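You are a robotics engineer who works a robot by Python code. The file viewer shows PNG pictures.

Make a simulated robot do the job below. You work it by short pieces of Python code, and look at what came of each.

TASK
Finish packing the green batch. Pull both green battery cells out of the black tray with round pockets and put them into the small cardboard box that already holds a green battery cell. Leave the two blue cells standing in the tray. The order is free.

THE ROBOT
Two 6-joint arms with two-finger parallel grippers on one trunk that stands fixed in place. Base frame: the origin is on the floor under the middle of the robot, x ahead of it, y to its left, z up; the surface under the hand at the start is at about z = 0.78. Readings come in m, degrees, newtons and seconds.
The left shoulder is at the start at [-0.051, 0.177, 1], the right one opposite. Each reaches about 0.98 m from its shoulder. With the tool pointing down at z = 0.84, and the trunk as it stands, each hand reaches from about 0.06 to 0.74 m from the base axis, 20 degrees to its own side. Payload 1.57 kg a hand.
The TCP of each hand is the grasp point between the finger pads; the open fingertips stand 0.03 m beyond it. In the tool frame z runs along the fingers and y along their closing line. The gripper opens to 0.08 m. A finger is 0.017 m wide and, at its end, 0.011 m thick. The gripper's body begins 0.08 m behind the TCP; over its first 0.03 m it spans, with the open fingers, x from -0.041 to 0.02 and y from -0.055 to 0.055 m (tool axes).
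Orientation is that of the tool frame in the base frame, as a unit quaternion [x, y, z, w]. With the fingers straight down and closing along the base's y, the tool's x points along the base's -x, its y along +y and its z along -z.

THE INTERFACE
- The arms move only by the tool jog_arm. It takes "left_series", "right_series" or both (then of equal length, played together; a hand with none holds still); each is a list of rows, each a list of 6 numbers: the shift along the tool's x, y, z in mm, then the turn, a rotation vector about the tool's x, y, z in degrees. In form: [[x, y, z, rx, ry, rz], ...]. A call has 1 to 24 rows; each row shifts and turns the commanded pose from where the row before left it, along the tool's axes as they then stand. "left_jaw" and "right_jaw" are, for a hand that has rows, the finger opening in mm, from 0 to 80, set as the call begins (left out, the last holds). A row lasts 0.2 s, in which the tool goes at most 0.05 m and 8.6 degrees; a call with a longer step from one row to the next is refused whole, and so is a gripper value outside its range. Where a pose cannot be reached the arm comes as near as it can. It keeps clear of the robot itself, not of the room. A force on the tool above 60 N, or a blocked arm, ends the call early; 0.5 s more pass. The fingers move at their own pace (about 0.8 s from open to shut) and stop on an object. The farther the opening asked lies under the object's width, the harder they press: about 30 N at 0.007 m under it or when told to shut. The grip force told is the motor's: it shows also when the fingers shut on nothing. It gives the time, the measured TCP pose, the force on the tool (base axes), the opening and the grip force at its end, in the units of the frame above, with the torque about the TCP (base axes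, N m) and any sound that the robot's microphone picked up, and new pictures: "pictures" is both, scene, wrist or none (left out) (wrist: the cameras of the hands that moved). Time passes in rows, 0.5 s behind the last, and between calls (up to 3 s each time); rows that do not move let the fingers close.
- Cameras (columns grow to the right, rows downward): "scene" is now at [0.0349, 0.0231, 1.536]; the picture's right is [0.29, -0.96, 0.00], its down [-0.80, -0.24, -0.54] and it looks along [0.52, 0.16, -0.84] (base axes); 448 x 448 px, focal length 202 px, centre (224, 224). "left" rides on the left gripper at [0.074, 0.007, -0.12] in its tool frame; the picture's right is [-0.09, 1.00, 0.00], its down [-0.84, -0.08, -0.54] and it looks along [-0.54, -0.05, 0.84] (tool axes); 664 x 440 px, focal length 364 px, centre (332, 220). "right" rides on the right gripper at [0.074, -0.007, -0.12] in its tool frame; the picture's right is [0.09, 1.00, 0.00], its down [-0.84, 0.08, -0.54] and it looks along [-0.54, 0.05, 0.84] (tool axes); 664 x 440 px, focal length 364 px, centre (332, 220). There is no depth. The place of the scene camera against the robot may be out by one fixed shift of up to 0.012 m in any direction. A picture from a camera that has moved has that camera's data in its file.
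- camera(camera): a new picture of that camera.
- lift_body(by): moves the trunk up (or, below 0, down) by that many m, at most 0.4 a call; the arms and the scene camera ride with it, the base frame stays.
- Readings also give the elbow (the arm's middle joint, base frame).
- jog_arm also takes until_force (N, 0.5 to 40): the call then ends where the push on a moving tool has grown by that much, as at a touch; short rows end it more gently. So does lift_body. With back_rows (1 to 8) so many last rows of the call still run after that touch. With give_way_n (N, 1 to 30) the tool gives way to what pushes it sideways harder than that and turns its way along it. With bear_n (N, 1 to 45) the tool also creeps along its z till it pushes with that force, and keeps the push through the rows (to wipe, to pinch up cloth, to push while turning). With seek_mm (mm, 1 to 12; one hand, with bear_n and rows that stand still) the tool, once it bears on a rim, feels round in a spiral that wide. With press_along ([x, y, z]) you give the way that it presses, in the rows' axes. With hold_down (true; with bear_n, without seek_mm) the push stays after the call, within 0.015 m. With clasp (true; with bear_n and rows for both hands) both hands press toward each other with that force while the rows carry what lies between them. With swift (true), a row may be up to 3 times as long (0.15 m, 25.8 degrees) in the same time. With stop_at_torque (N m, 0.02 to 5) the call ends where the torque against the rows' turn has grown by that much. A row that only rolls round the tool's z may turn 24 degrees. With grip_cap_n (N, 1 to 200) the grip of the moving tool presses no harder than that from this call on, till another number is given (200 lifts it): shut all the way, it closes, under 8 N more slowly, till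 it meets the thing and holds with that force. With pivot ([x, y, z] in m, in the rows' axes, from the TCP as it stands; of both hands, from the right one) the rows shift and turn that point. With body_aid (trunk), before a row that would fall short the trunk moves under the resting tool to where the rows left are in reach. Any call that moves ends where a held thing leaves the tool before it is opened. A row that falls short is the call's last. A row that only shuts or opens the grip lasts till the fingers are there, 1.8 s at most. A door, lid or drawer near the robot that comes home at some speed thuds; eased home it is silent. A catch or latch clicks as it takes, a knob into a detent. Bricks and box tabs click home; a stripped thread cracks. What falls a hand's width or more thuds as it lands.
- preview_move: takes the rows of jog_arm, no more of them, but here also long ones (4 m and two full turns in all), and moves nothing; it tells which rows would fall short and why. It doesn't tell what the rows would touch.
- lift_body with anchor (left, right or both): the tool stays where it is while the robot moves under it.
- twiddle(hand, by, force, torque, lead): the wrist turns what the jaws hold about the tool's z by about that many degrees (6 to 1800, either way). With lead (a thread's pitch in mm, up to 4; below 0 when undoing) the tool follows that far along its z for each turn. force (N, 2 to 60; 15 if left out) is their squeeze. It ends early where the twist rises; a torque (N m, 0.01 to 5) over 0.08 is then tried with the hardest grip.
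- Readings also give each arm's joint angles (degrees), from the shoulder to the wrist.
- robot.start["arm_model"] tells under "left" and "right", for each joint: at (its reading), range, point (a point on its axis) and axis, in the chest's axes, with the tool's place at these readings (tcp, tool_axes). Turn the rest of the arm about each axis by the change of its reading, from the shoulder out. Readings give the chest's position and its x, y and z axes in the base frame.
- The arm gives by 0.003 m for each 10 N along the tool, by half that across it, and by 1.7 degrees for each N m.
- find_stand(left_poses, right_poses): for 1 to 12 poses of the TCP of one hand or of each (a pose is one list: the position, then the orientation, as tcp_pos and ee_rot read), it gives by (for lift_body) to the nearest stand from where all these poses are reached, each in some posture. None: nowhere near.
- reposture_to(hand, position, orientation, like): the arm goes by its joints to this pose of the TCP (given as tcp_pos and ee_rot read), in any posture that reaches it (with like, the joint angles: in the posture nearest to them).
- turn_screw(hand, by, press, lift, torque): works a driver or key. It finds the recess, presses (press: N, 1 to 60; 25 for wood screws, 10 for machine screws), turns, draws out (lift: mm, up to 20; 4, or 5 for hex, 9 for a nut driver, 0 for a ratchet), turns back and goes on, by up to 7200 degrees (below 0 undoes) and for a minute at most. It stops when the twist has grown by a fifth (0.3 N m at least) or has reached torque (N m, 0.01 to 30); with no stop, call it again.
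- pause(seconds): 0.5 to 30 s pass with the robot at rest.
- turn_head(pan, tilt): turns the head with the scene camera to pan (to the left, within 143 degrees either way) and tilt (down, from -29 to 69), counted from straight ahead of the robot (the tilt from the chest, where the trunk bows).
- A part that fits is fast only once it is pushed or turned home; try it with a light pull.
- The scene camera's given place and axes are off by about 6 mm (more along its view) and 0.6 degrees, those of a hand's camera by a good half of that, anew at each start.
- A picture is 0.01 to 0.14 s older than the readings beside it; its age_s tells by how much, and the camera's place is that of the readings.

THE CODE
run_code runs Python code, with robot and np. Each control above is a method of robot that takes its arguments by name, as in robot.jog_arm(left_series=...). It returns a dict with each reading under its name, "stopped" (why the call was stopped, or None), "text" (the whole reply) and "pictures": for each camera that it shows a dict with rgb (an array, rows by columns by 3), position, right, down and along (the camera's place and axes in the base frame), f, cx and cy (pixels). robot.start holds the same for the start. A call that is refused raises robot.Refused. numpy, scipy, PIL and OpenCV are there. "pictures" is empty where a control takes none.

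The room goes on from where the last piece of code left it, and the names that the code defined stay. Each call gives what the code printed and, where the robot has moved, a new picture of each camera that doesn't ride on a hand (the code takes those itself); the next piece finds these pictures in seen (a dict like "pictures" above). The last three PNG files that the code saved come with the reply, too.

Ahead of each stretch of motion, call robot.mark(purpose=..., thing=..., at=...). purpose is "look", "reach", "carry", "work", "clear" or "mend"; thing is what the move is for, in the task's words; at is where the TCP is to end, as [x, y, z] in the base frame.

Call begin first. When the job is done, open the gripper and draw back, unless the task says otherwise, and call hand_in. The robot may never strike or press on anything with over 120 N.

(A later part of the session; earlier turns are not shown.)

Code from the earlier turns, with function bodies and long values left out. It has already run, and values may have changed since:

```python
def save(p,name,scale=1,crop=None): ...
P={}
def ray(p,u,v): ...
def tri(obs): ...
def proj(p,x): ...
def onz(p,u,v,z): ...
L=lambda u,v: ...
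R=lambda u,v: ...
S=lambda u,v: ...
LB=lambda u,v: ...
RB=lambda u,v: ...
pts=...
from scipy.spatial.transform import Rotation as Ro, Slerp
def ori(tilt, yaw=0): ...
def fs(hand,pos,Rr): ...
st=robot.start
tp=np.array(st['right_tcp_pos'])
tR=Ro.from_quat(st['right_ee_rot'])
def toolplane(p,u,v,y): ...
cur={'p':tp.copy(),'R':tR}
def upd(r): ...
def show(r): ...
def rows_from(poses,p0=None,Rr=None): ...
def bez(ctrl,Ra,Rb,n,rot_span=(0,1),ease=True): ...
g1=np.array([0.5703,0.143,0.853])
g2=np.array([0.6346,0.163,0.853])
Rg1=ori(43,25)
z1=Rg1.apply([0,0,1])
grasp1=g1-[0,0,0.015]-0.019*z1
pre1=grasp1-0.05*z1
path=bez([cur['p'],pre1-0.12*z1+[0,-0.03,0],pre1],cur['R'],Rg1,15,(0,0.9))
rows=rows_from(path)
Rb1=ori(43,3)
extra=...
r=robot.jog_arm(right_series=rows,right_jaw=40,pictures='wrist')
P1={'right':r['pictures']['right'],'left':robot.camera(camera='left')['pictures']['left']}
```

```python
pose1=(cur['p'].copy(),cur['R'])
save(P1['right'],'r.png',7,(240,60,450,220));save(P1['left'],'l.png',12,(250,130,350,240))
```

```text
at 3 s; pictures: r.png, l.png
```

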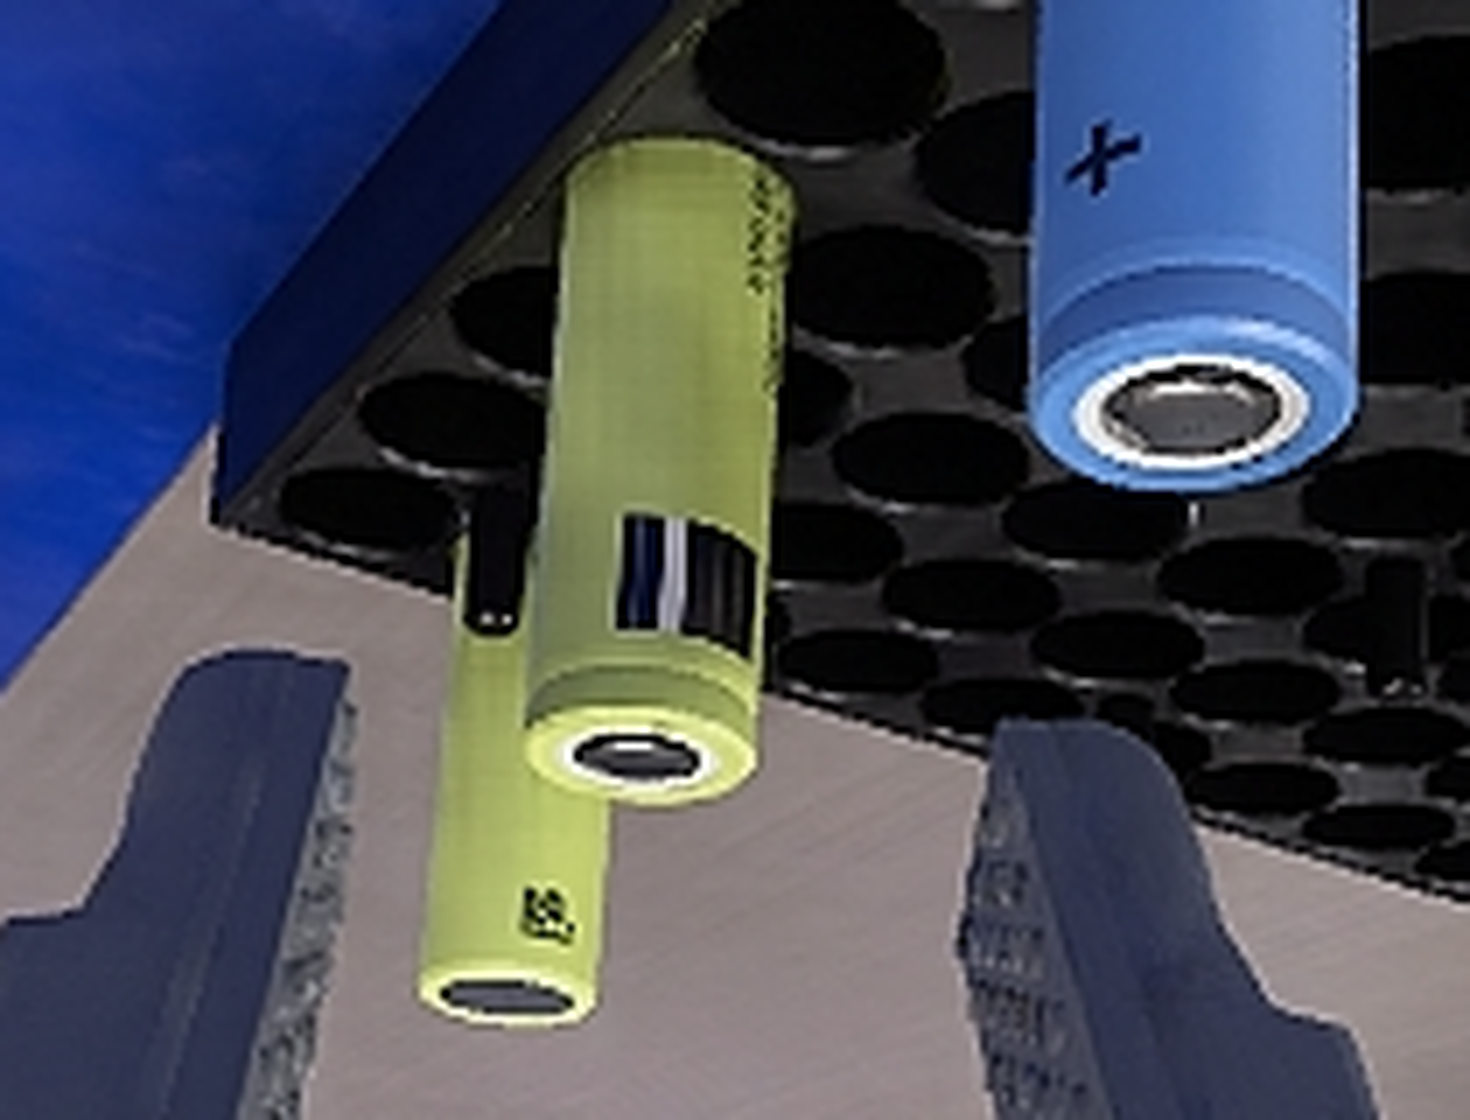

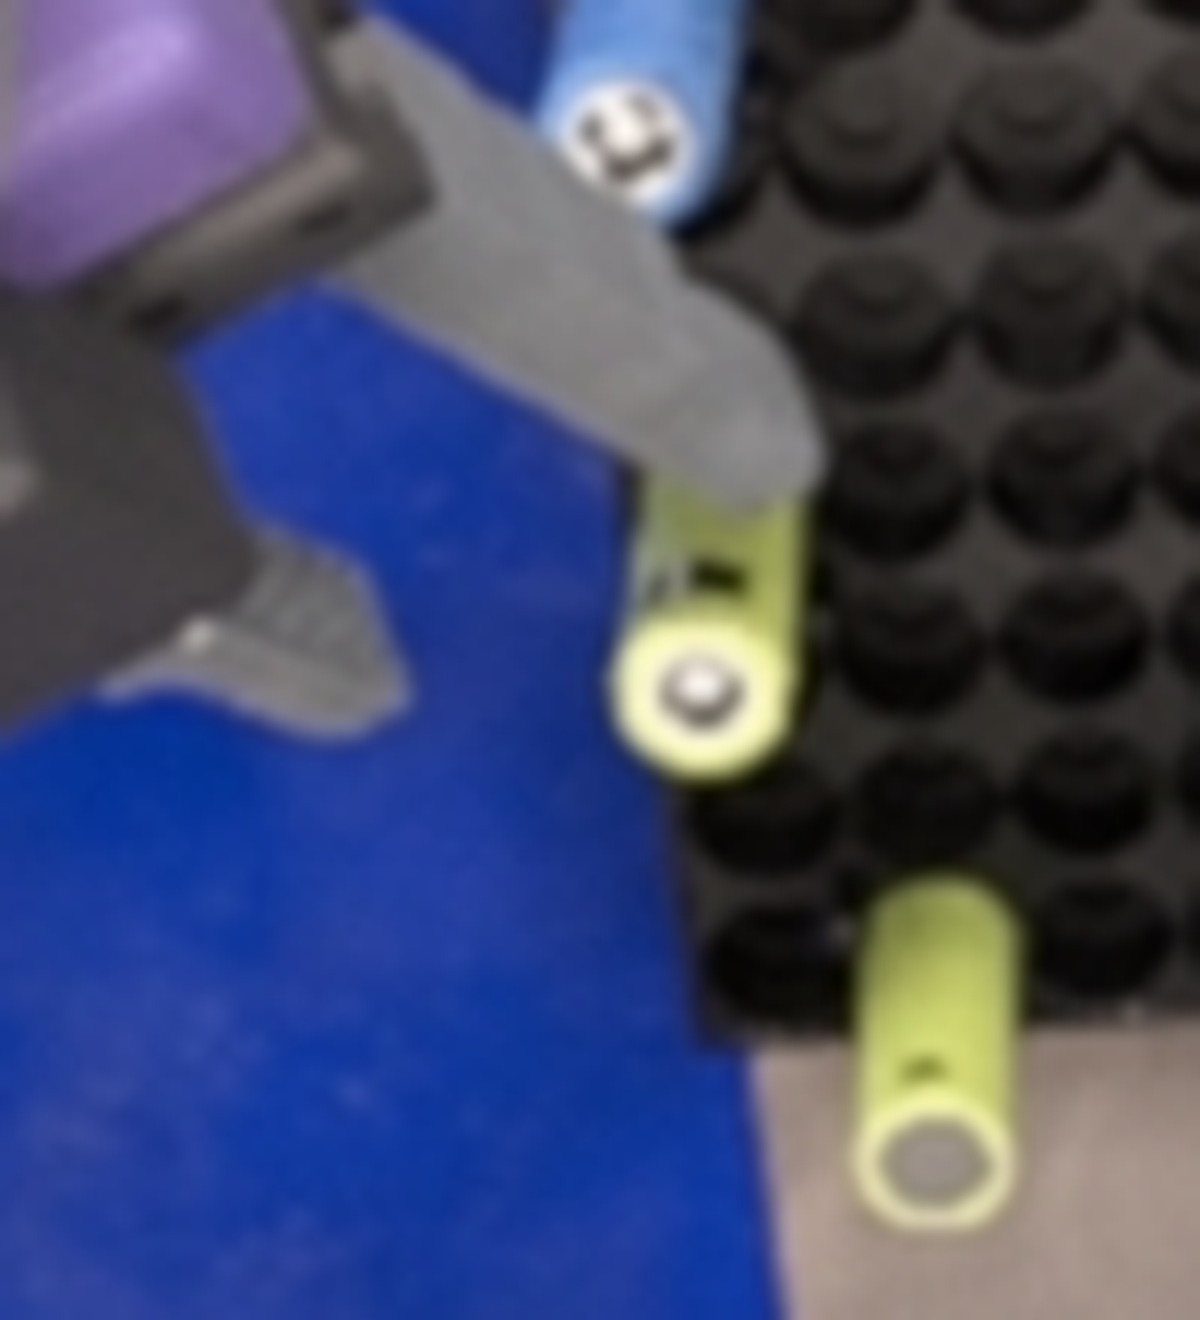

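```python
from scipy.optimize import least_squares
for c in P: P[c]['id']=c
for c in P1: P1[c]['id']=c
R1=lambda u,v:(P1['right'],240+u/7,60+v/7)
R1h=lambda u,v:(P1['right'],u/2,v/2)
L1=lambda u,v:(P1['left'],250+u/12,130+v/12)
obs={k:list(v) for k,v in pts.items()}
obs['g1'].append(R1(638,757));obs['g2'].append(R1(508,997));obs['b1'].append(R1(1192,410));obs['b2'].append(R1h(1163,374))
obs['traycorner'].append(R1(213,522));obs['post3'].append(R1(492,622));obs['hole02'].append(R1(820,68));obs['g1base'].append(R1(680,200))
obs['box_nl'].append(R1h(48,395));obs['box_nl_bot'].append(R1h(98,187));obs['box_fl'].append(R1h(104,443))
def fix(p,d):
    M=np.array([p['right'],p['down'],p['along']]).T
    M2=M@Ro.from_rotvec(d[3:6]).as_matrix()
    q=dict(p);q['position']=p['position']+M@d[:3];q['right'],q['down'],q['along']=M2.T
    return q
keys=list(obs);ids={'left':0,'right':6,'scene':12}
lp=np.array(st['left_tcp_pos']);lR=Ro.from_quat(st['left_ee_rot'])
# finger tip corners: (obs, pose, sign x, y)
fing=[(R1(350,660),pose1,1,-.02),(R1(997,720),pose1,1,.02),(R1(955,945),pose1,-1,.02),
 (L1(362,570),pose1,1,-.02),(L1(412,695),pose1,-1,-.02),
 ((P['right'],400+133/5,150+85/5),(tp,tR),1,.04),((P['right'],400+90/5,150+238/5),(tp,tR),-1,.04),
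 ((P['right'],244.5,150.7),(tp,tR),1,-.04),((P['right'],245.7,184),(tp,tR),-1,-.04),
 ((P['left'],229,162),(lp,lR),1,-.04),((P['left'],237.5,193),(lp,lR),-1,-.04),((P['left'],423,145.5),(lp,lR),1,.04),((P['left'],421.5,179),(lp,lR),-1,.04)]
def solve():
    global X,cal
    keys=list(obs)
    def res(x):
        out=[]
        for c,i in ids.items():
            s=(0.008,0.01) if c=='scene' else (0.003,0.006)
            out+=list(x[i:i+3]/s[0])+list(x[i+3:i+6]/s[1])
        out+=[(x[18]-0.03)/0.002,(x[19]-0.0085)/0.0005,x[20]/0.002]
        for j,k in enumerate(keys):
            for p,u,v in obs[k]:
                i=ids[p['id']];out+=list((proj(fix(p,x[i:i+6]),x[21+3*j:24+3*j])-[u,v])/(1.0 if k.startswith('box_') else 0.5))
        for (p,u,v),(pp,RR),sx,y in fing:
            i=ids[p['id']];out+=list((proj(fix(p,x[i:i+6]),pp+RR.apply([x[20]+sx*x[19],y,x[18]]))-[u,v])/1.0)
        return np.array(out)
    x0=np.r_[np.zeros(18),0.03,0.0085,0,np.concatenate([tri(obs[k])[0] for k in keys])]
    s=least_squares(res,x0,loss='soft_l1',x_scale=0.001)
    x=s.x;print('rms',np.sqrt(np.mean(s.fun**2)),x[:21].round(4),s.fun[-2*len(fing):].round(1))
    cal={c:x[i:i+6] for c,i in ids.items()}
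    X={k:x[21+3*j:24+3*j] for j,k in enumerate(keys)}
    for k in X: print(k,X[k])
solve()
```

```text
rms 0.6653007762792663 [ 0.0032  0.0007  0.0127 -0.0047 -0.0027 -0.0016 -0.0018  0.0013  0.0008
  0.0026  0.0004  0.0011 -0.0018  0.0052  0.0011 -0.0046 -0.0001 -0.0042
  0.03    0.0079  0.0009] [ 1.6  0.8 -0.7 -0.  -0.2 -1.  -0.6 -1.3 -0.6 -0.9 -1.  -0.  -0.3  0.2
  0.2  0.5  0.3 -0.4 -0.1 -0.6  0.3  1.6  0.2 -0.9  0.1  0.6]
g1 [0.5751 0.1447 0.8494]
g2 [0.6391 0.1645 0.8499]
b1 [0.5106 0.1454 0.8493]
b2 [0.5114 0.2679 0.8498]
g1base [0.5748 0.1447 0.7998]
hole02 [0.553  0.1447 0.8007]
post [0.5856 0.2362 0.8159]
post2 [0.6285 0.236  0.8149]
post3 [0.6265 0.1534 0.8157]
traycorner [0.6523 0.1316 0.8006]
boxcell [ 0.8109 -0.0351  0.8485]
box_nl [ 0.7341 -0.0179  0.8614]
box_fl [ 0.8373 -0.0165  0.86  ]
box_fr [ 0.8394 -0.1261  0.8626]
box_nl_bot [ 0.7338 -0.0204  0.7789]
screw [0.3753 0.1669 0.7765]
at 3 s; pictures: none, as the robot has not moved
```

```python
g1=X['g1'].copy();g2=X['g2'].copy()
grasp1=g1-[0,0,0.015]-0.019*z1
robot.mark(purpose='reach',thing='green battery cell',at=[float(v) for v in grasp1])
r=robot.jog_arm(right_series=rows_from(bez([cur['p'],grasp1],cur['R'],Rg1,6)),pictures='wrist');upd(r);show(r)
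Pa=r['pictures']['right'];save(Pa,'a.png',2)
print(grasp1,proj(fix(Pa,cal['right']),g1)*2)
```

```text
{'stopped': None, 'time_s': 4.9, 'right_tcp_pos': [0.5648, 0.1387, 0.8473], 'right_ee_rot': [-0.203, 0.909, 0.078, 0.356], 'right_force': [0.1, -0.6, -0.9], 'right_wrist_torque': [0.0, 0.01, 0.0], 'right_width': 0.04, 'right_gripper_force': 0.1, 'right_joint angles': [-28.1, 35.0, 0.0, 130.6, -7.3, 40.4, 5.1], 'right_elbow': [0.1593, -0.0825, 1.2578], 'chest position': [-0.0808, 0.0009, 1.0028]}
[0.5633 0.1392 0.8483] [671.851  447.9959]
at 5 s; pictures: scene, a.png
```

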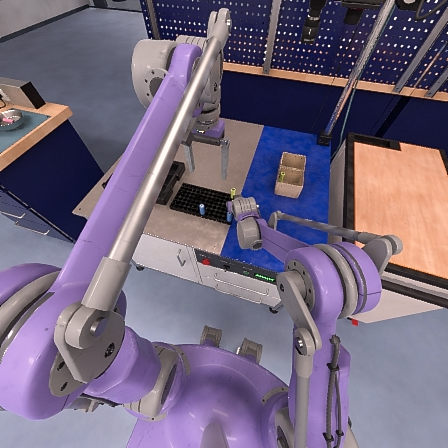

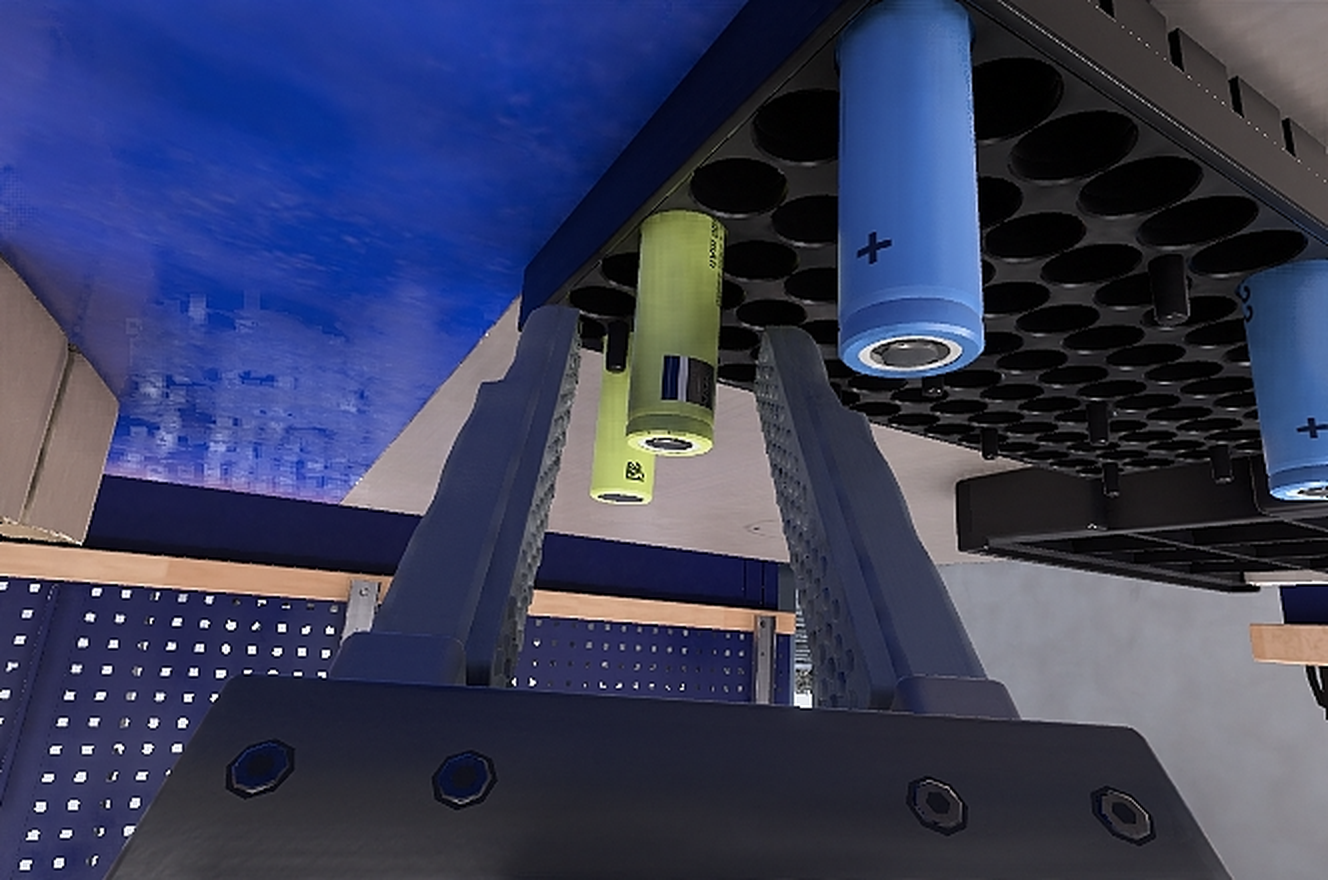

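```python
r=robot.jog_arm(right_series=[[0]*6],right_jaw=0,pictures='wrist');upd(r);show(r)
Pb=r['pictures']['right'];save(Pb,'a.png',2)
held=(cur['p'].copy(),cur['R'])
if 0.013<r['right_width']<0.022:
    robot.mark(purpose='work',thing='green battery cell',at=[float(v) for v in held[0]+[0,0,0.03]])
    r=robot.jog_arm(right_series=rows_from(bez([cur['p'],cur['p']+[0,0,0.008]],cur['R'],cur['R'],3,ease=False)),until_force=15,pictures='wrist');upd(r);show(r)
    Pc=r['pictures']['right'];save(Pc,'b.png',2);print(r['text'])
    for k in ['b1','b2','g2','traycorner']: print(k,proj(fix(Pb,cal['right']),X[k])*2,proj(fix(Pc,cal['right']),X[k])*2)
```

```text
{'stopped': None, 'time_s': 5.7, 'right_tcp_pos': [0.5646, 0.1387, 0.8474], 'right_ee_rot': [-0.203, 0.909, 0.078, 0.356], 'right_force': [0.1, 0.0, -0.4], 'right_mean force': [0.14, -0.03, 0.35], 'right_wrist_torque': [0.01, 0.01, -0.01], 'right_width': 0.0167, 'right_gripper_force': 29.7, 'right_joint angles': [-28.1, 35.0, 0.0, 130.6, -7.3, 40.4, 5.1], 'right_elbow': [0.1593, -0.0825, 1.2578], 'chest position': [-0.0809, 0.0008, 1.0028]}
{'stopped': None, 'time_s': 6.8, 'right_tcp_pos': [0.5632, 0.1397, 0.8558], 'right_ee_rot': [-0.203, 0.909, 0.078, 0.356], 'right_force': [1.2, 0.5, -0.6], 'right_wrist_torque': [0.0, -0.05, 0.03], 'right_width': 0.0167, 'right_gripper_force': 29.7, 'right_joint angles': [-28.3, 34.0, 0.0, 129.7, -7.6, 40.4, 5.4], 'right_elbow': [0.1531, -0.0825, 1.2623], 'chest position': [-0.0808, 0.0008, 1.0028]}
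time_s: 6.8
left_tcp_pos: [0.4165, 0.1896, 1.1697]
left_ee_rot: [0.0, 1.0, 0.0, 0.0]
left_force: [-0.4, -0.2, 0.1]
left_wrist_torque: [0.02, 0.0, -0.01]
left_width: 0.0799
left_gripper_force: 0.1
left_joint angles: [1.7, 2.1, 0.0, 70.2, 0.2, 82.2, -1.7]
left_elbow: [0.0061, 0.1773, 1.3388]
right_tcp_pos: [0.5632, 0.1397, 0.8558]
right_ee_rot: [-0.203, 0.909, 0.078, 0.356]
right_force: [1.2, 0.5, -0.6]
right_wrist_torque: [0.0, -0.05, 0.03]
right_width: 0.0167
right_gripper_force: 29.7
right_joint angles: [-28.3, 34.0, 0.0, 129.7, -7.6, 40.4, 5.4]
right_elbow: [0.1531, -0.0825, 1.2623]
right joints allow a turn about the tool's z of: [160.0, -170.0]
trunk travel left (down, up): [-0.281, 0.046]
chest position: [-0.0808, 0.0008, 1.0028]
chest axes: [[0.9907, 0.0, -0.1359], [0.0, 1.0, 0.0], [0.1359, 0.0, 0.9907]]
head pan, tilt: [16.8, 57.1]
b1 [910.2687 360.5956] [901.5239 307.7574]
b2 [1323.8979  494.9596] [1313.692   460.1581]
g2 [623.6431 499.8315] [620.4902 474.618 ]
traycorner [522.2865 333.1424] [519.7422 309.6219]
at 7 s; pictures: scene, a.png, b.png
```

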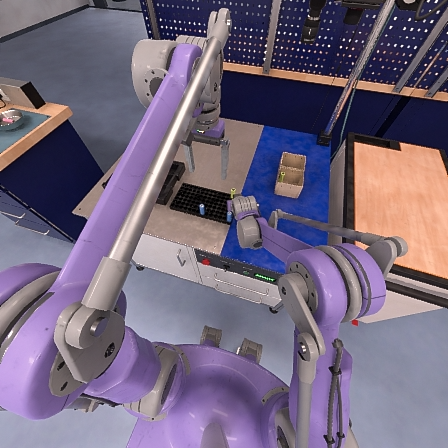

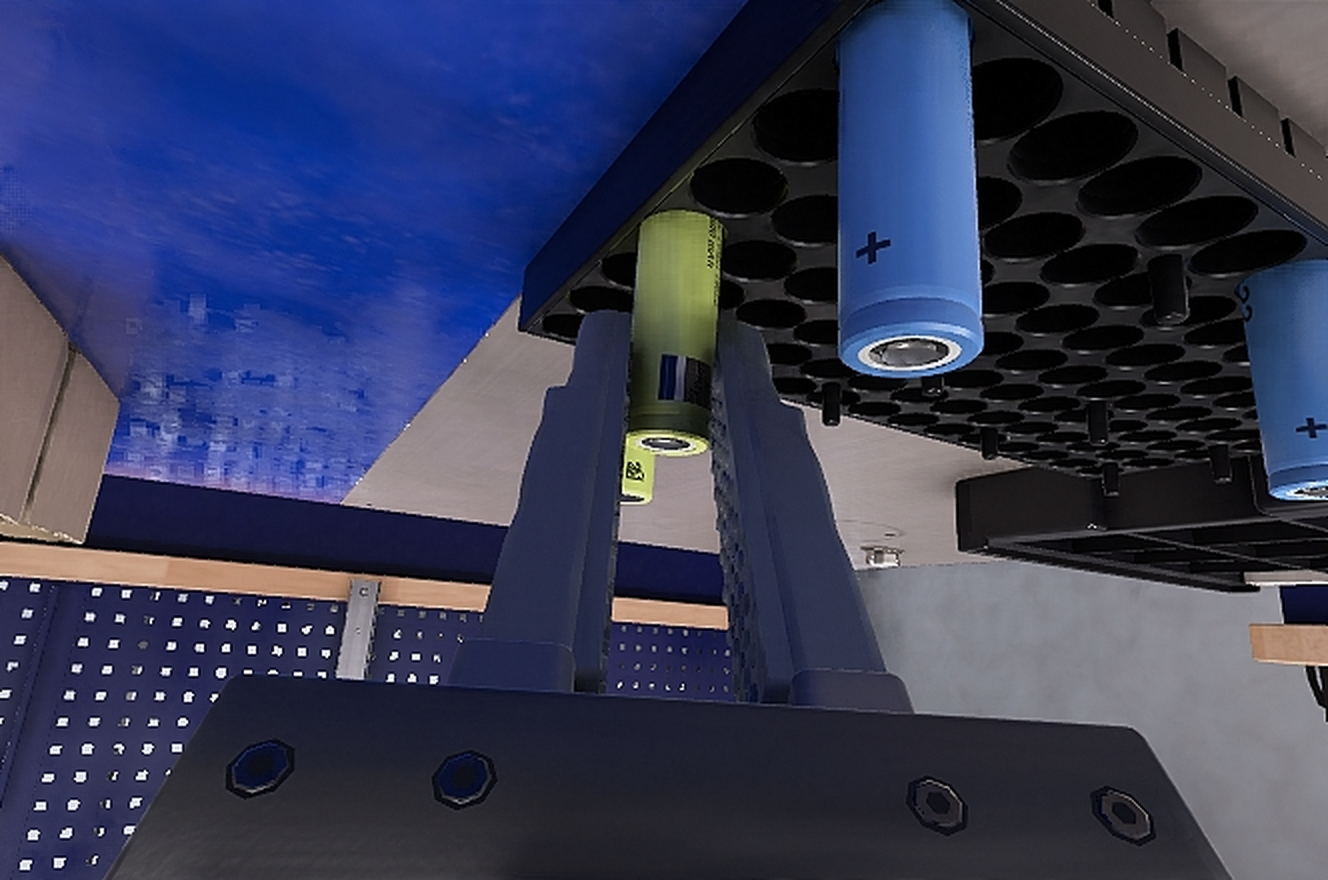

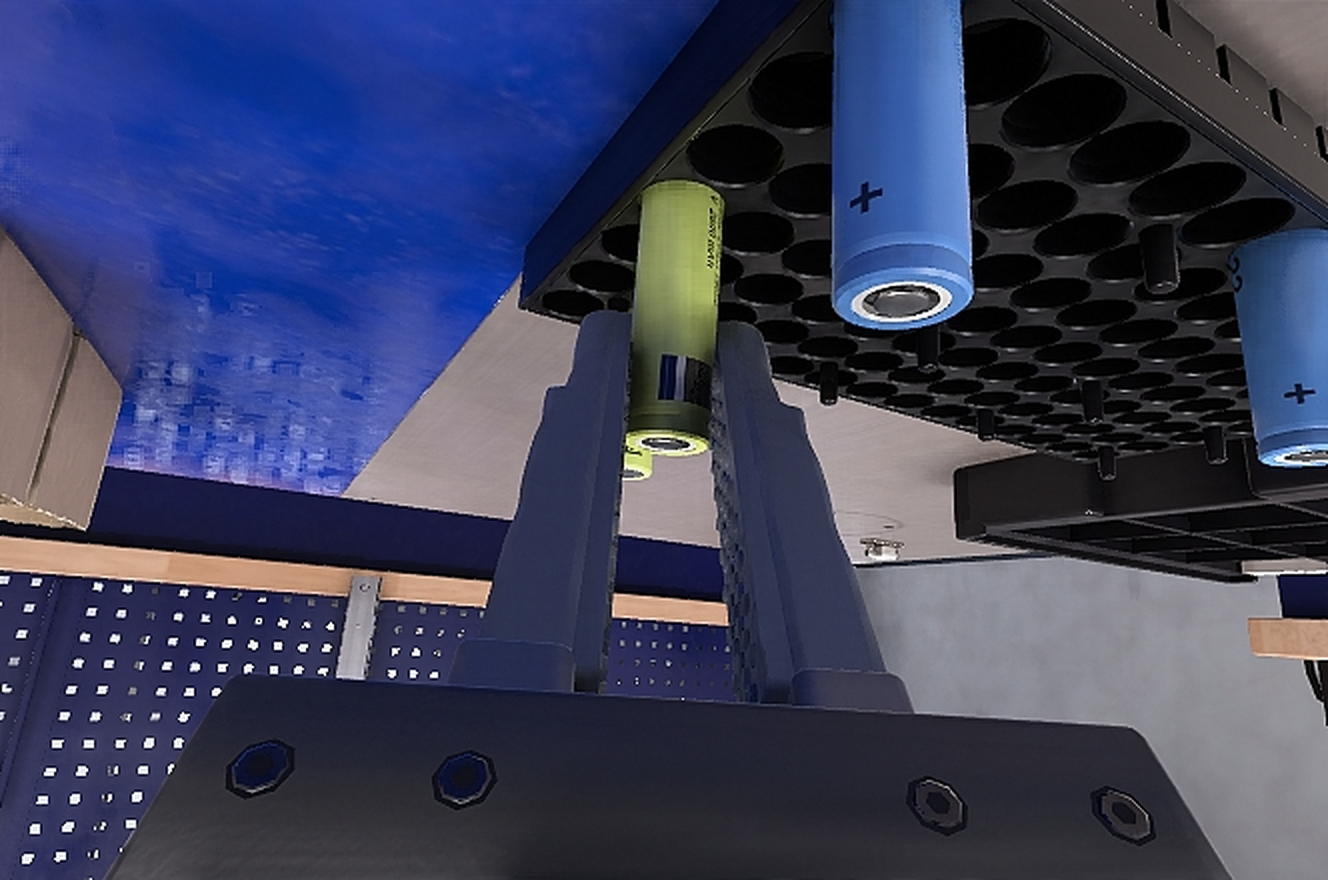

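```python
cell1=held[1].inv().apply(g1-held[0]);ax1=held[1].inv().apply([0,0,1])
Rb1=Ro.from_euler('z',-22,degrees=True)*held[1]
over1=np.array([0.788,-0.085,0.938])
p0=held[0]
up=[(p0+[0,0,z],held[1]) for z in (0.013,0.021,0.032)]
ctrl=[p0+[0,0,0.032],p0+[0,0,0.10],[0.60,0.02,0.975],[0.73,-0.085,0.97],over1]
def bez2(ctrl,Ra,Rb,w):
    dense=bez(ctrl,Ra,Rb,500,ease=False)
    t=np.cumsum(w)/np.sum(w)
    return [dense[int(round(x*500))-1] for x in t]
path=up+bez2(ctrl,held[1],Rb1,[15,20,26,32,36,38,38,38,36,32,27,21,14,7])
rows=rows_from(path)
for (q,_),w in zip(path,rows): print(q,np.linalg.norm(w[:3]).round())
t=robot.preview_move(right_series=rows)['text'];print(t)
if 'every row' in t:
    robot.mark(purpose='carry',thing='green battery cell',at=[0.799,-0.085,0.847])
    r=robot.jog_arm(right_series=rows,pictures='both');upd(r);show(r)
    P2={'right':r['pictures']['right'],'left':robot.camera(camera='left')['pictures']['left'],'scene':r['pictures']['scene']}
    for c in P2:P2[c]['id']=c
    save(P2['right'],'r.png',2);save(P2['left'],'l.png',2)
    for k in ['boxcell','box_nl','box_fl','box_fr']: print(k,proj(fix(P2['right'],cal['right']),X[k])*2)
```

```text
[0.5646 0.1387 0.8604] 5.0
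[0.5646 0.1387 0.8684] 8.0
[0.5646 0.1387 0.8794] 11.0
[0.5653 0.1366 0.8938] 15.0
[0.5685 0.1281 0.9104] 19.0
[0.5762 0.1112 0.9268] 25.0
[0.5891 0.0872 0.9407] 31.0
[0.6071 0.0589 0.951 ] 35.0
[0.6285 0.0301 0.9576] 37.0
[0.6522 0.0025 0.9611] 37.0
[ 0.6781 -0.0232  0.962 ] 37.0
[ 0.7043 -0.0454  0.9604] 34.0
[ 0.7293 -0.0628  0.9569] 31.0
[ 0.752  -0.0752  0.9518] 26.0
[ 0.7696 -0.082   0.9463] 20.0
[ 0.7822 -0.0846  0.941 ] 14.0
[ 0.788 -0.085  0.938] 7.0
every row is in reach
{'stopped': None, 'time_s': 10.5, 'right_tcp_pos': [0.7873, -0.085, 0.9363], 'right_ee_rot': [-0.023, 0.932, 0.012, 0.363], 'right_force': [-0.2, -0.5, -0.2], 'right_wrist_torque': [0.0, 0.0, -0.01], 'right_width': 0.0167, 'right_gripper_force': 29.9, 'right_joint angles': [-7.0, 49.2, 0.0, 95.9, -5.0, 39.8, 6.3], 'right_elbow': [0.2353, -0.1462, 1.1888], 'chest position': [-0.0808, 0.0008, 1.0028]}
boxcell [869.7367 150.0206]
box_nl [1162.1809  -70.0283]
box_fl [896.1828 247.3114]
box_fr [522.6265 216.5669]
at 10 s; pictures: scene, r.png, l.png
```

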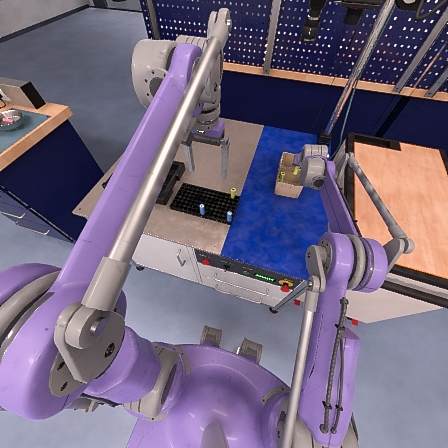

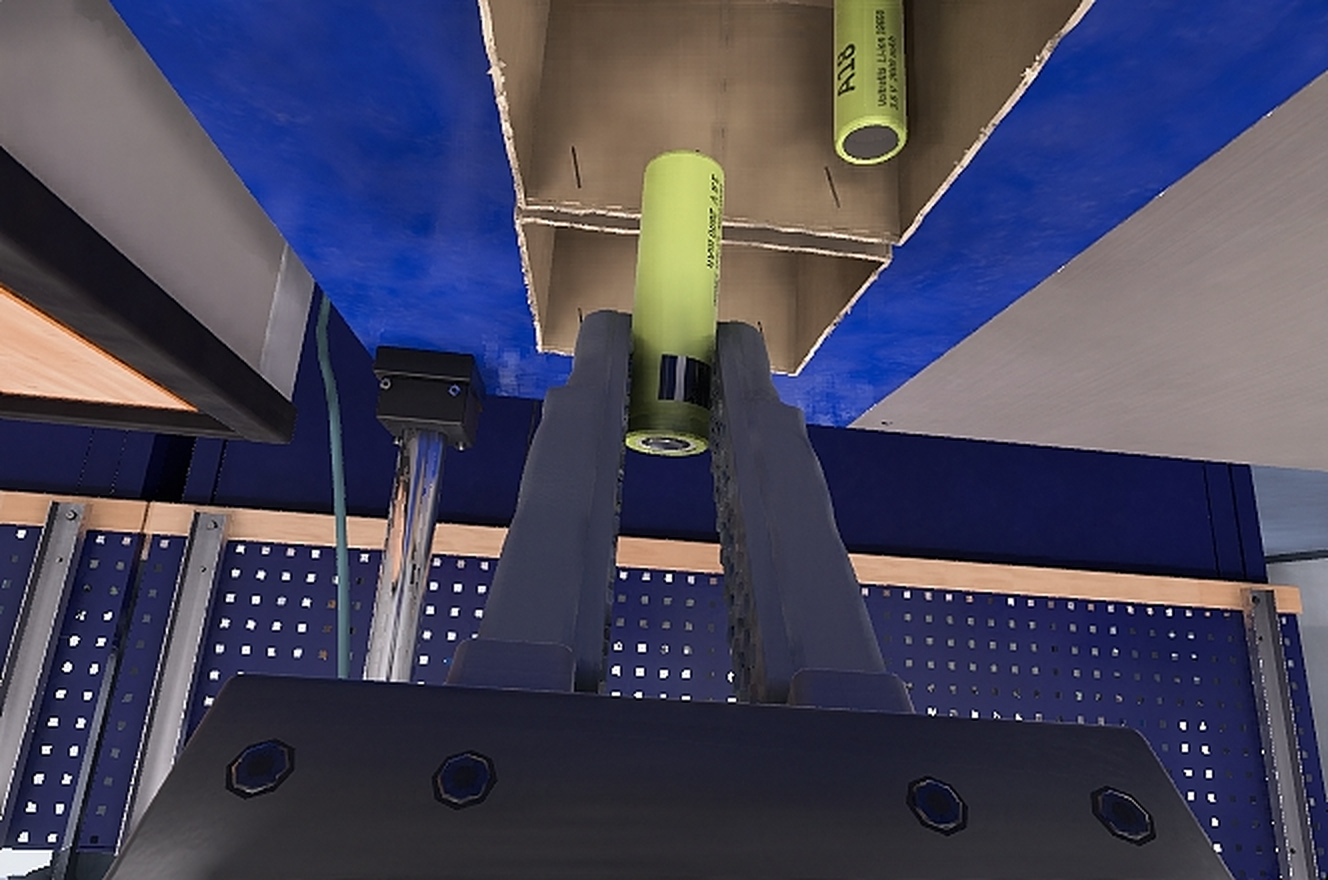

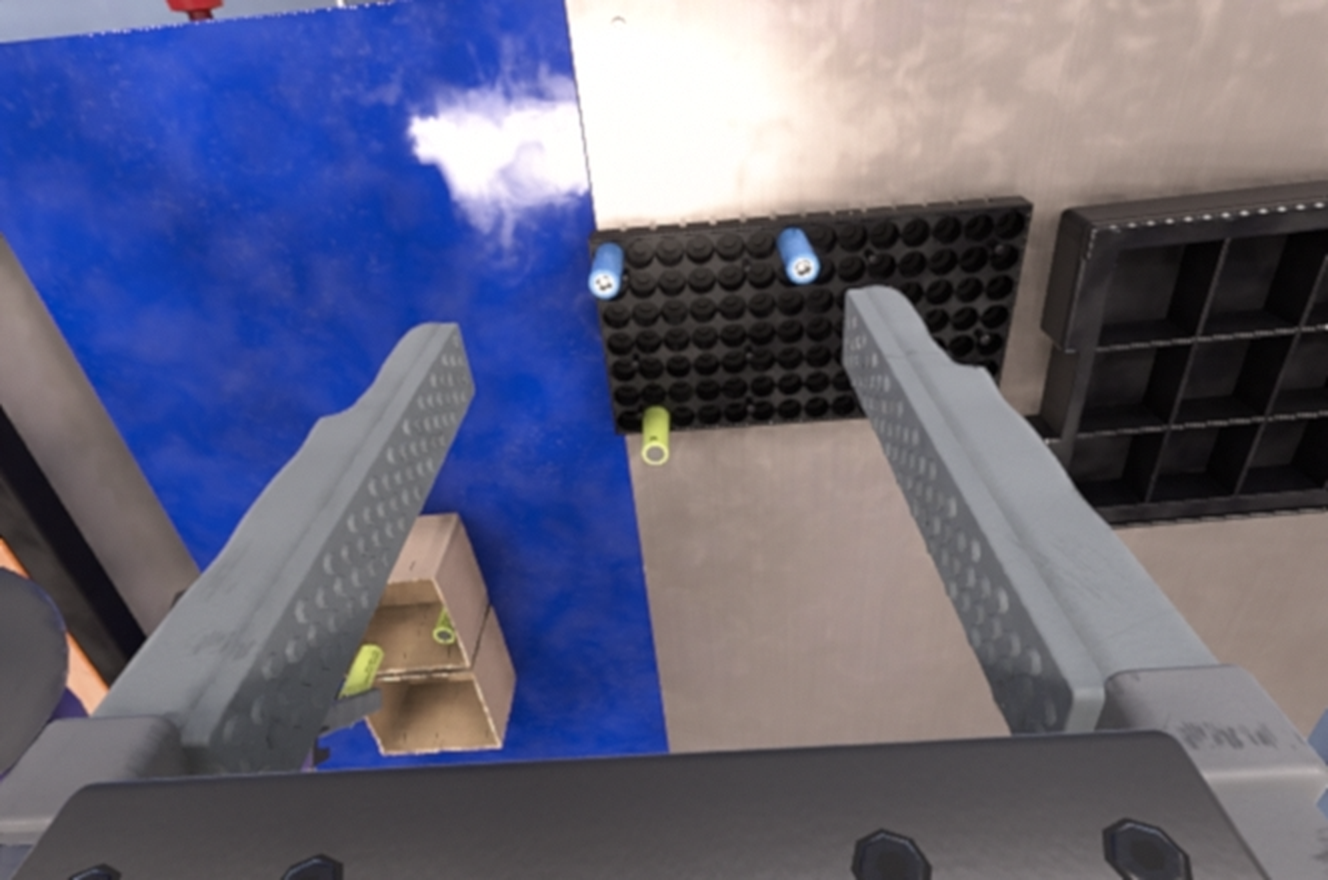

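```python
R2=lambda u,v:(P2['right'],u/2,v/2)
obs['boxcell'].append(R2(870.5,141.5));obs['box_fl'].append(R2(900,243));obs['box_fr'].append(R2(522,205))
Pa['id']='right'
for k,uv in {'g1':(669,443),'b1':(909,353),'g2':(621,497),'traycorner':(521,329)}.items(): obs[k].append((Pa,uv[0]/2,uv[1]/2))
solve()
print(cur['p']+cur['R'].apply(cell1),cur['R'].apply(ax1))
```

```text
rms 0.7797222365475455 [ 0.0038  0.0038  0.0115  0.0016 -0.0057 -0.0005 -0.0017  0.0049 -0.0012
  0.0106 -0.0004  0.0013 -0.0015  0.0041  0.0013 -0.0057 -0.0005 -0.0012
  0.0274  0.0079 -0.0001] [ 1.6  0.7 -1.  -0.1 -0.5 -1.1 -0.5 -1.  -0.5 -0.6 -1.5 -0.1 -0.6  0.1
  0.4  0.5  0.4 -0.5 -0.2 -0.4  0.2  1.9  0.3 -1.   0.3  0.6]
g1 [0.5741 0.1439 0.8513]
g2 [0.6379 0.1635 0.8516]
b1 [0.5097 0.1451 0.8513]
b2 [0.5099 0.2671 0.8523]
g1base [0.5729 0.1438 0.8022]
hole02 [0.5513 0.1439 0.8032]
post [0.5841 0.2352 0.8179]
post2 [0.6269 0.2349 0.8166]
post3 [0.6245 0.1524 0.8178]
traycorner [0.6508 0.1305 0.802 ]
boxcell [ 0.8074 -0.0357  0.8499]
box_nl [ 0.7312 -0.0185  0.8636]
box_fl [ 0.8329 -0.0168  0.8623]
box_fr [ 0.837  -0.1268  0.862 ]
box_nl_bot [ 0.7306 -0.0213  0.7813]
screw [0.3738 0.1665 0.7797]
[ 0.7993 -0.0834  0.9383] [ 0.0034 -0.0082  1.    ]
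at 10 s; pictures: none, as the robot has not moved
```

```python
place1=np.array([0.811,-0.085,0.848])-Rb1.apply(cell1)
print(place1)
robot.mark(purpose='carry',thing='green battery cell',at=[float(v) for v in place1])
a=place1+[0,0,0.007]
rows=rows_from(bez([cur['p'],a+[0,0,0.05],a],cur['R'],Rb1,8))
r=robot.jog_arm(right_series=rows,pictures='wrist');upd(r);show(r)
save(r['pictures']['right'],'a.png',2)
if np.linalg.norm(r['right_force'])<3:
    r=robot.jog_arm(right_series=rows_from(bez([cur['p'],cur['p']-[0,0,0.012]],cur['R'],cur['R'],9,ease=False)),until_force=2.5,pictures='wrist');upd(r);show(r)
    save(r['pictures']['right'],'b.png',2)
print(cur['R'].apply(ax1))
```

```text
[ 0.799  -0.0866  0.846 ]
{'stopped': None, 'time_s': 12.3, 'right_tcp_pos': [0.8001, -0.0879, 0.853], 'right_ee_rot': [-0.025, 0.931, 0.009, 0.365], 'right_force': [0.2, 1.5, -0.3], 'right_wrist_torque': [0.01, -0.01, -0.01], 'right_width': 0.0166, 'right_gripper_force': 29.9, 'right_joint angles': [-6.7, 57.5, 0.0, 103.6, -5.2, 39.6, 6.0], 'right_elbow': [0.2585, -0.1449, 1.1456], 'chest position': [-0.0808, 0.0008, 1.0028]}
{'stopped': "stopped in row 8 (right hand): the force on the tool changed by as much as was asked; the commanded pose now lies on the row's line, as far along as the tool got", 'time_s': 14.5, 'right_tcp_pos': [0.8001, -0.0883, 0.8454], 'right_ee_rot': [-0.025, 0.931, 0.009, 0.365], 'right_force': [0.3, 0.0, 1.3], 'right_wrist_torque': [0.0, 0.02, 0.0], 'right_width': 0.0166, 'right_gripper_force': 30.0, 'right_joint angles': [-6.7, 58.2, 0.0, 104.3, -5.2, 39.6, 5.9], 'right_elbow': [0.2615, -0.1428, 1.1407], 'chest position': [-0.081, 0.0008, 1.0028]}
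[-0.0012 -0.0013  1.    ]
at 14 s; pictures: scene, a.png, b.png
```

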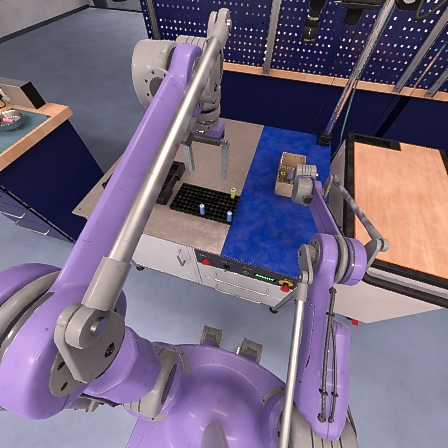

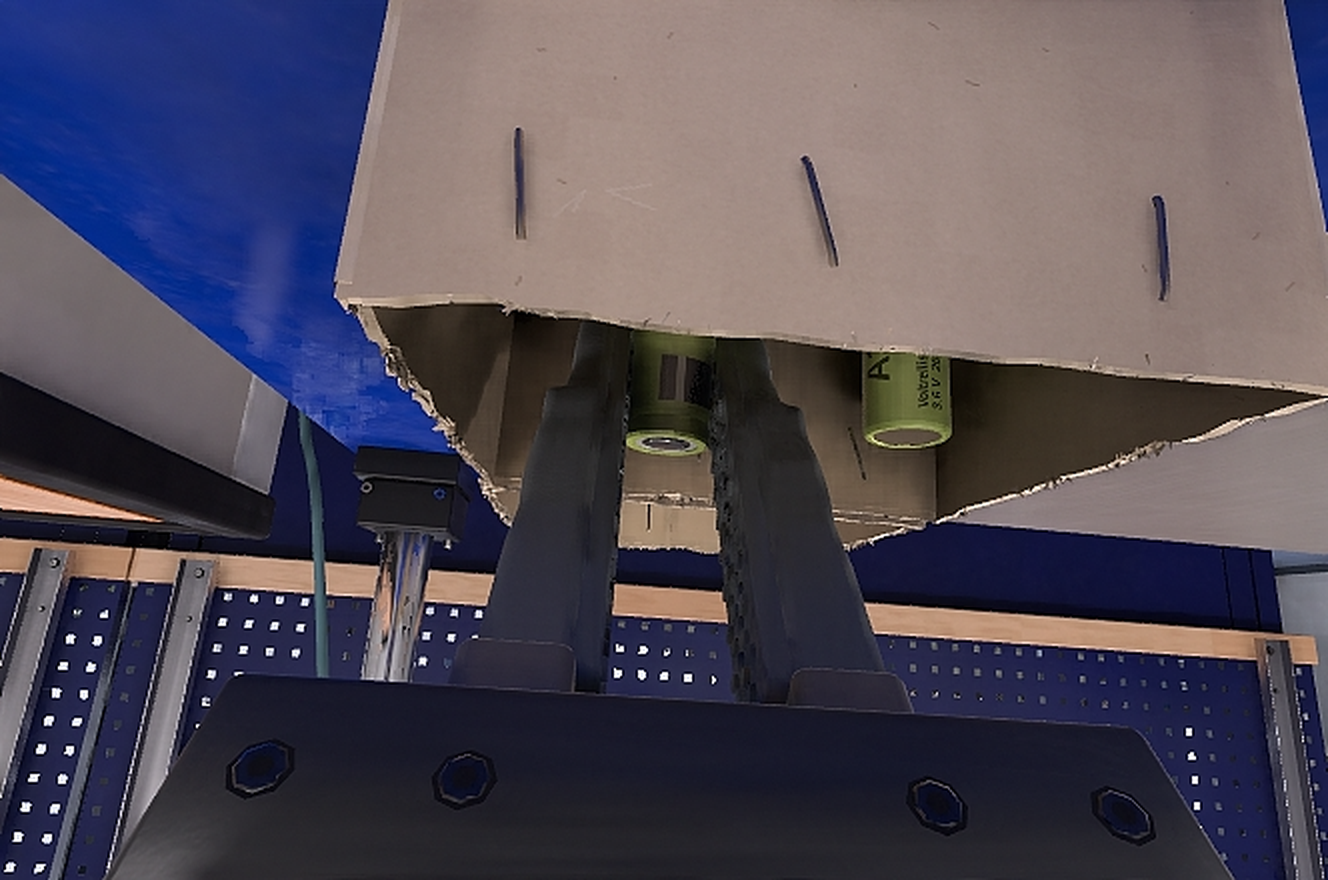

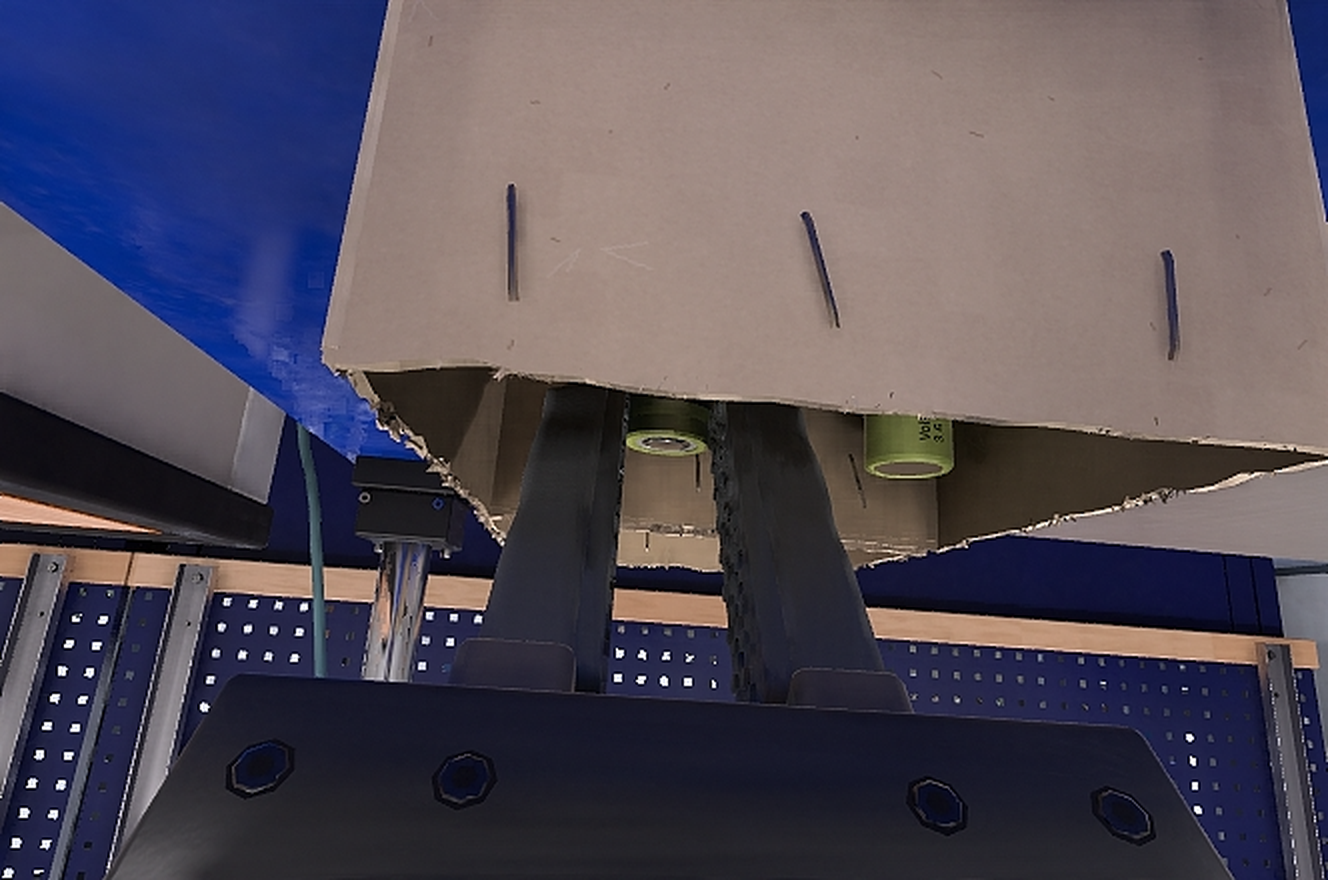

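```python
placed1=cur['p']+cur['R'].apply(cell1);print(placed1)
out1=cur['p']+[-0.022,0,0.075]
robot.mark(purpose='clear',thing='green battery cell',at=[float(v) for v in out1])
r=robot.jog_arm(right_series=[[0]*6],right_jaw=29,pictures='wrist');upd(r);show(r)
save(r['pictures']['right'],'a.png',2)
```

```text
[ 0.8121 -0.0867  0.8474]
{'stopped': None, 'time_s': 15.0, 'right_tcp_pos': [0.8001, -0.0883, 0.8454], 'right_ee_rot': [-0.025, 0.931, 0.009, 0.365], 'right_force': [-1.0, 0.2, 0.6], 'right_mean force': [-0.13, 0.33, -0.05], 'right_wrist_torque': [-0.03, 0.04, -0.03], 'right_width': 0.0286, 'right_gripper_force': 0.1, 'right_joint angles': [-6.7, 58.2, 0.0, 104.3, -5.2, 39.6, 5.9], 'right_elbow': [0.2615, -0.1428, 1.1407], 'chest position': [-0.0809, 0.0008, 1.0028]}
at 15 s; pictures: scene, a.png
```

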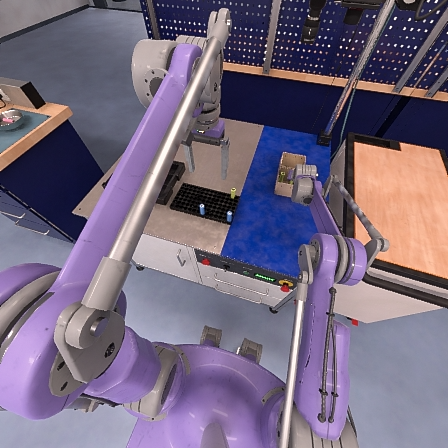

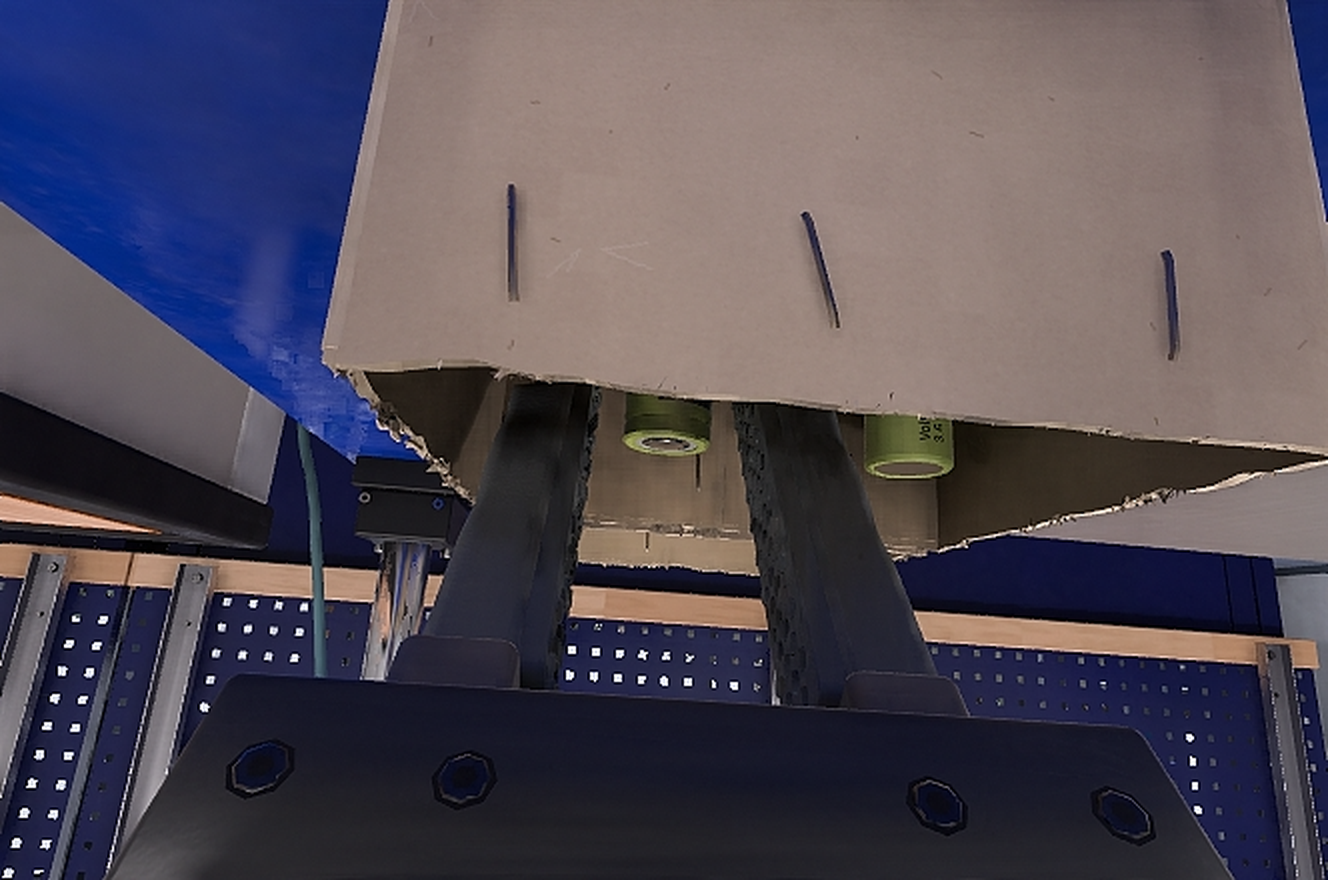

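```python
out1=cur['p']+[-0.04,-0.002,0.07]
Rg2=ori(36,25);z2=Rg2.apply([0,0,1])
g2=np.array([0.6385,0.1638,0.8503])
grasp2=g2-[0,0,0.015]-0.019*z2
pre2=grasp2-0.045*z2
pa=bez([cur['p'],out1],cur['R'],cur['R'],6)
pb=bez([out1,out1+[-0.04,0,0.03],pre2-0.055*z2+[0.02,-0.02,0],pre2],cur['R'],Rg2,12)
t=robot.preview_move(right_series=rows_from(pa+pb+[(grasp2,Rg2)]))['text'];print(t)
if 'every row' in t:
    robot.mark(purpose='clear',thing='green battery cell',at=[float(v) for v in out1])
    r=robot.jog_arm(right_series=rows_from(pa),pictures='wrist');upd(r);show(r)
    P3=r['pictures']['right'];P3['id']='right';save(P3,'a.png',2)
    if not r['stopped']:
        robot.mark(purpose='reach',thing='second green battery cell',at=[float(v) for v in grasp2])
        r=robot.jog_arm(right_series=rows_from(pb),right_jaw=40,pictures='wrist');upd(r);show(r)
        P4=r['pictures']['right'];P4['id']='right';save(P4,'b.png',2)
        print(proj(fix(P4,cal['right']),X['g2'])*2,pre2)
        save(P4,'c.png',7,(240,60,450,220))
```

```text
every row is in reach
{'stopped': None, 'time_s': 16.6, 'right_tcp_pos': [0.7585, -0.0905, 0.9154], 'right_ee_rot': [-0.025, 0.931, 0.009, 0.365], 'right_force': [-1.4, -0.5, 0.3], 'right_wrist_torque': [-0.01, 0.01, -0.02], 'right_width': 0.0286, 'right_gripper_force': 0.2, 'right_joint angles': [-7.0, 44.7, 0.0, 104.2, -5.6, 39.6, 6.5], 'right_elbow': [0.2193, -0.1464, 1.2087], 'chest position': [-0.081, 0.0008, 1.0028]}
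{'stopped': None, 'time_s': 19.3, 'right_tcp_pos': [0.6046, 0.1484, 0.8857], 'right_ee_rot': [-0.207, 0.928, 0.064, 0.302], 'right_force': [0.1, 0.8, 0.5], 'right_wrist_torque': [0.02, 0.01, 0.0], 'right_width': 0.0397, 'right_gripper_force': 0.1, 'right_joint angles': [-27.4, 36.8, 0.0, 116.0, -6.3, 47.1, 3.8], 'right_elbow': [0.1675, -0.0814, 1.2458], 'chest position': [-0.0808, 0.0009, 1.0028]}
[665.7846 351.9533] [0.6044 0.1479 0.8871]
at 19 s; pictures: scene, a.png, b.png, c.png
```

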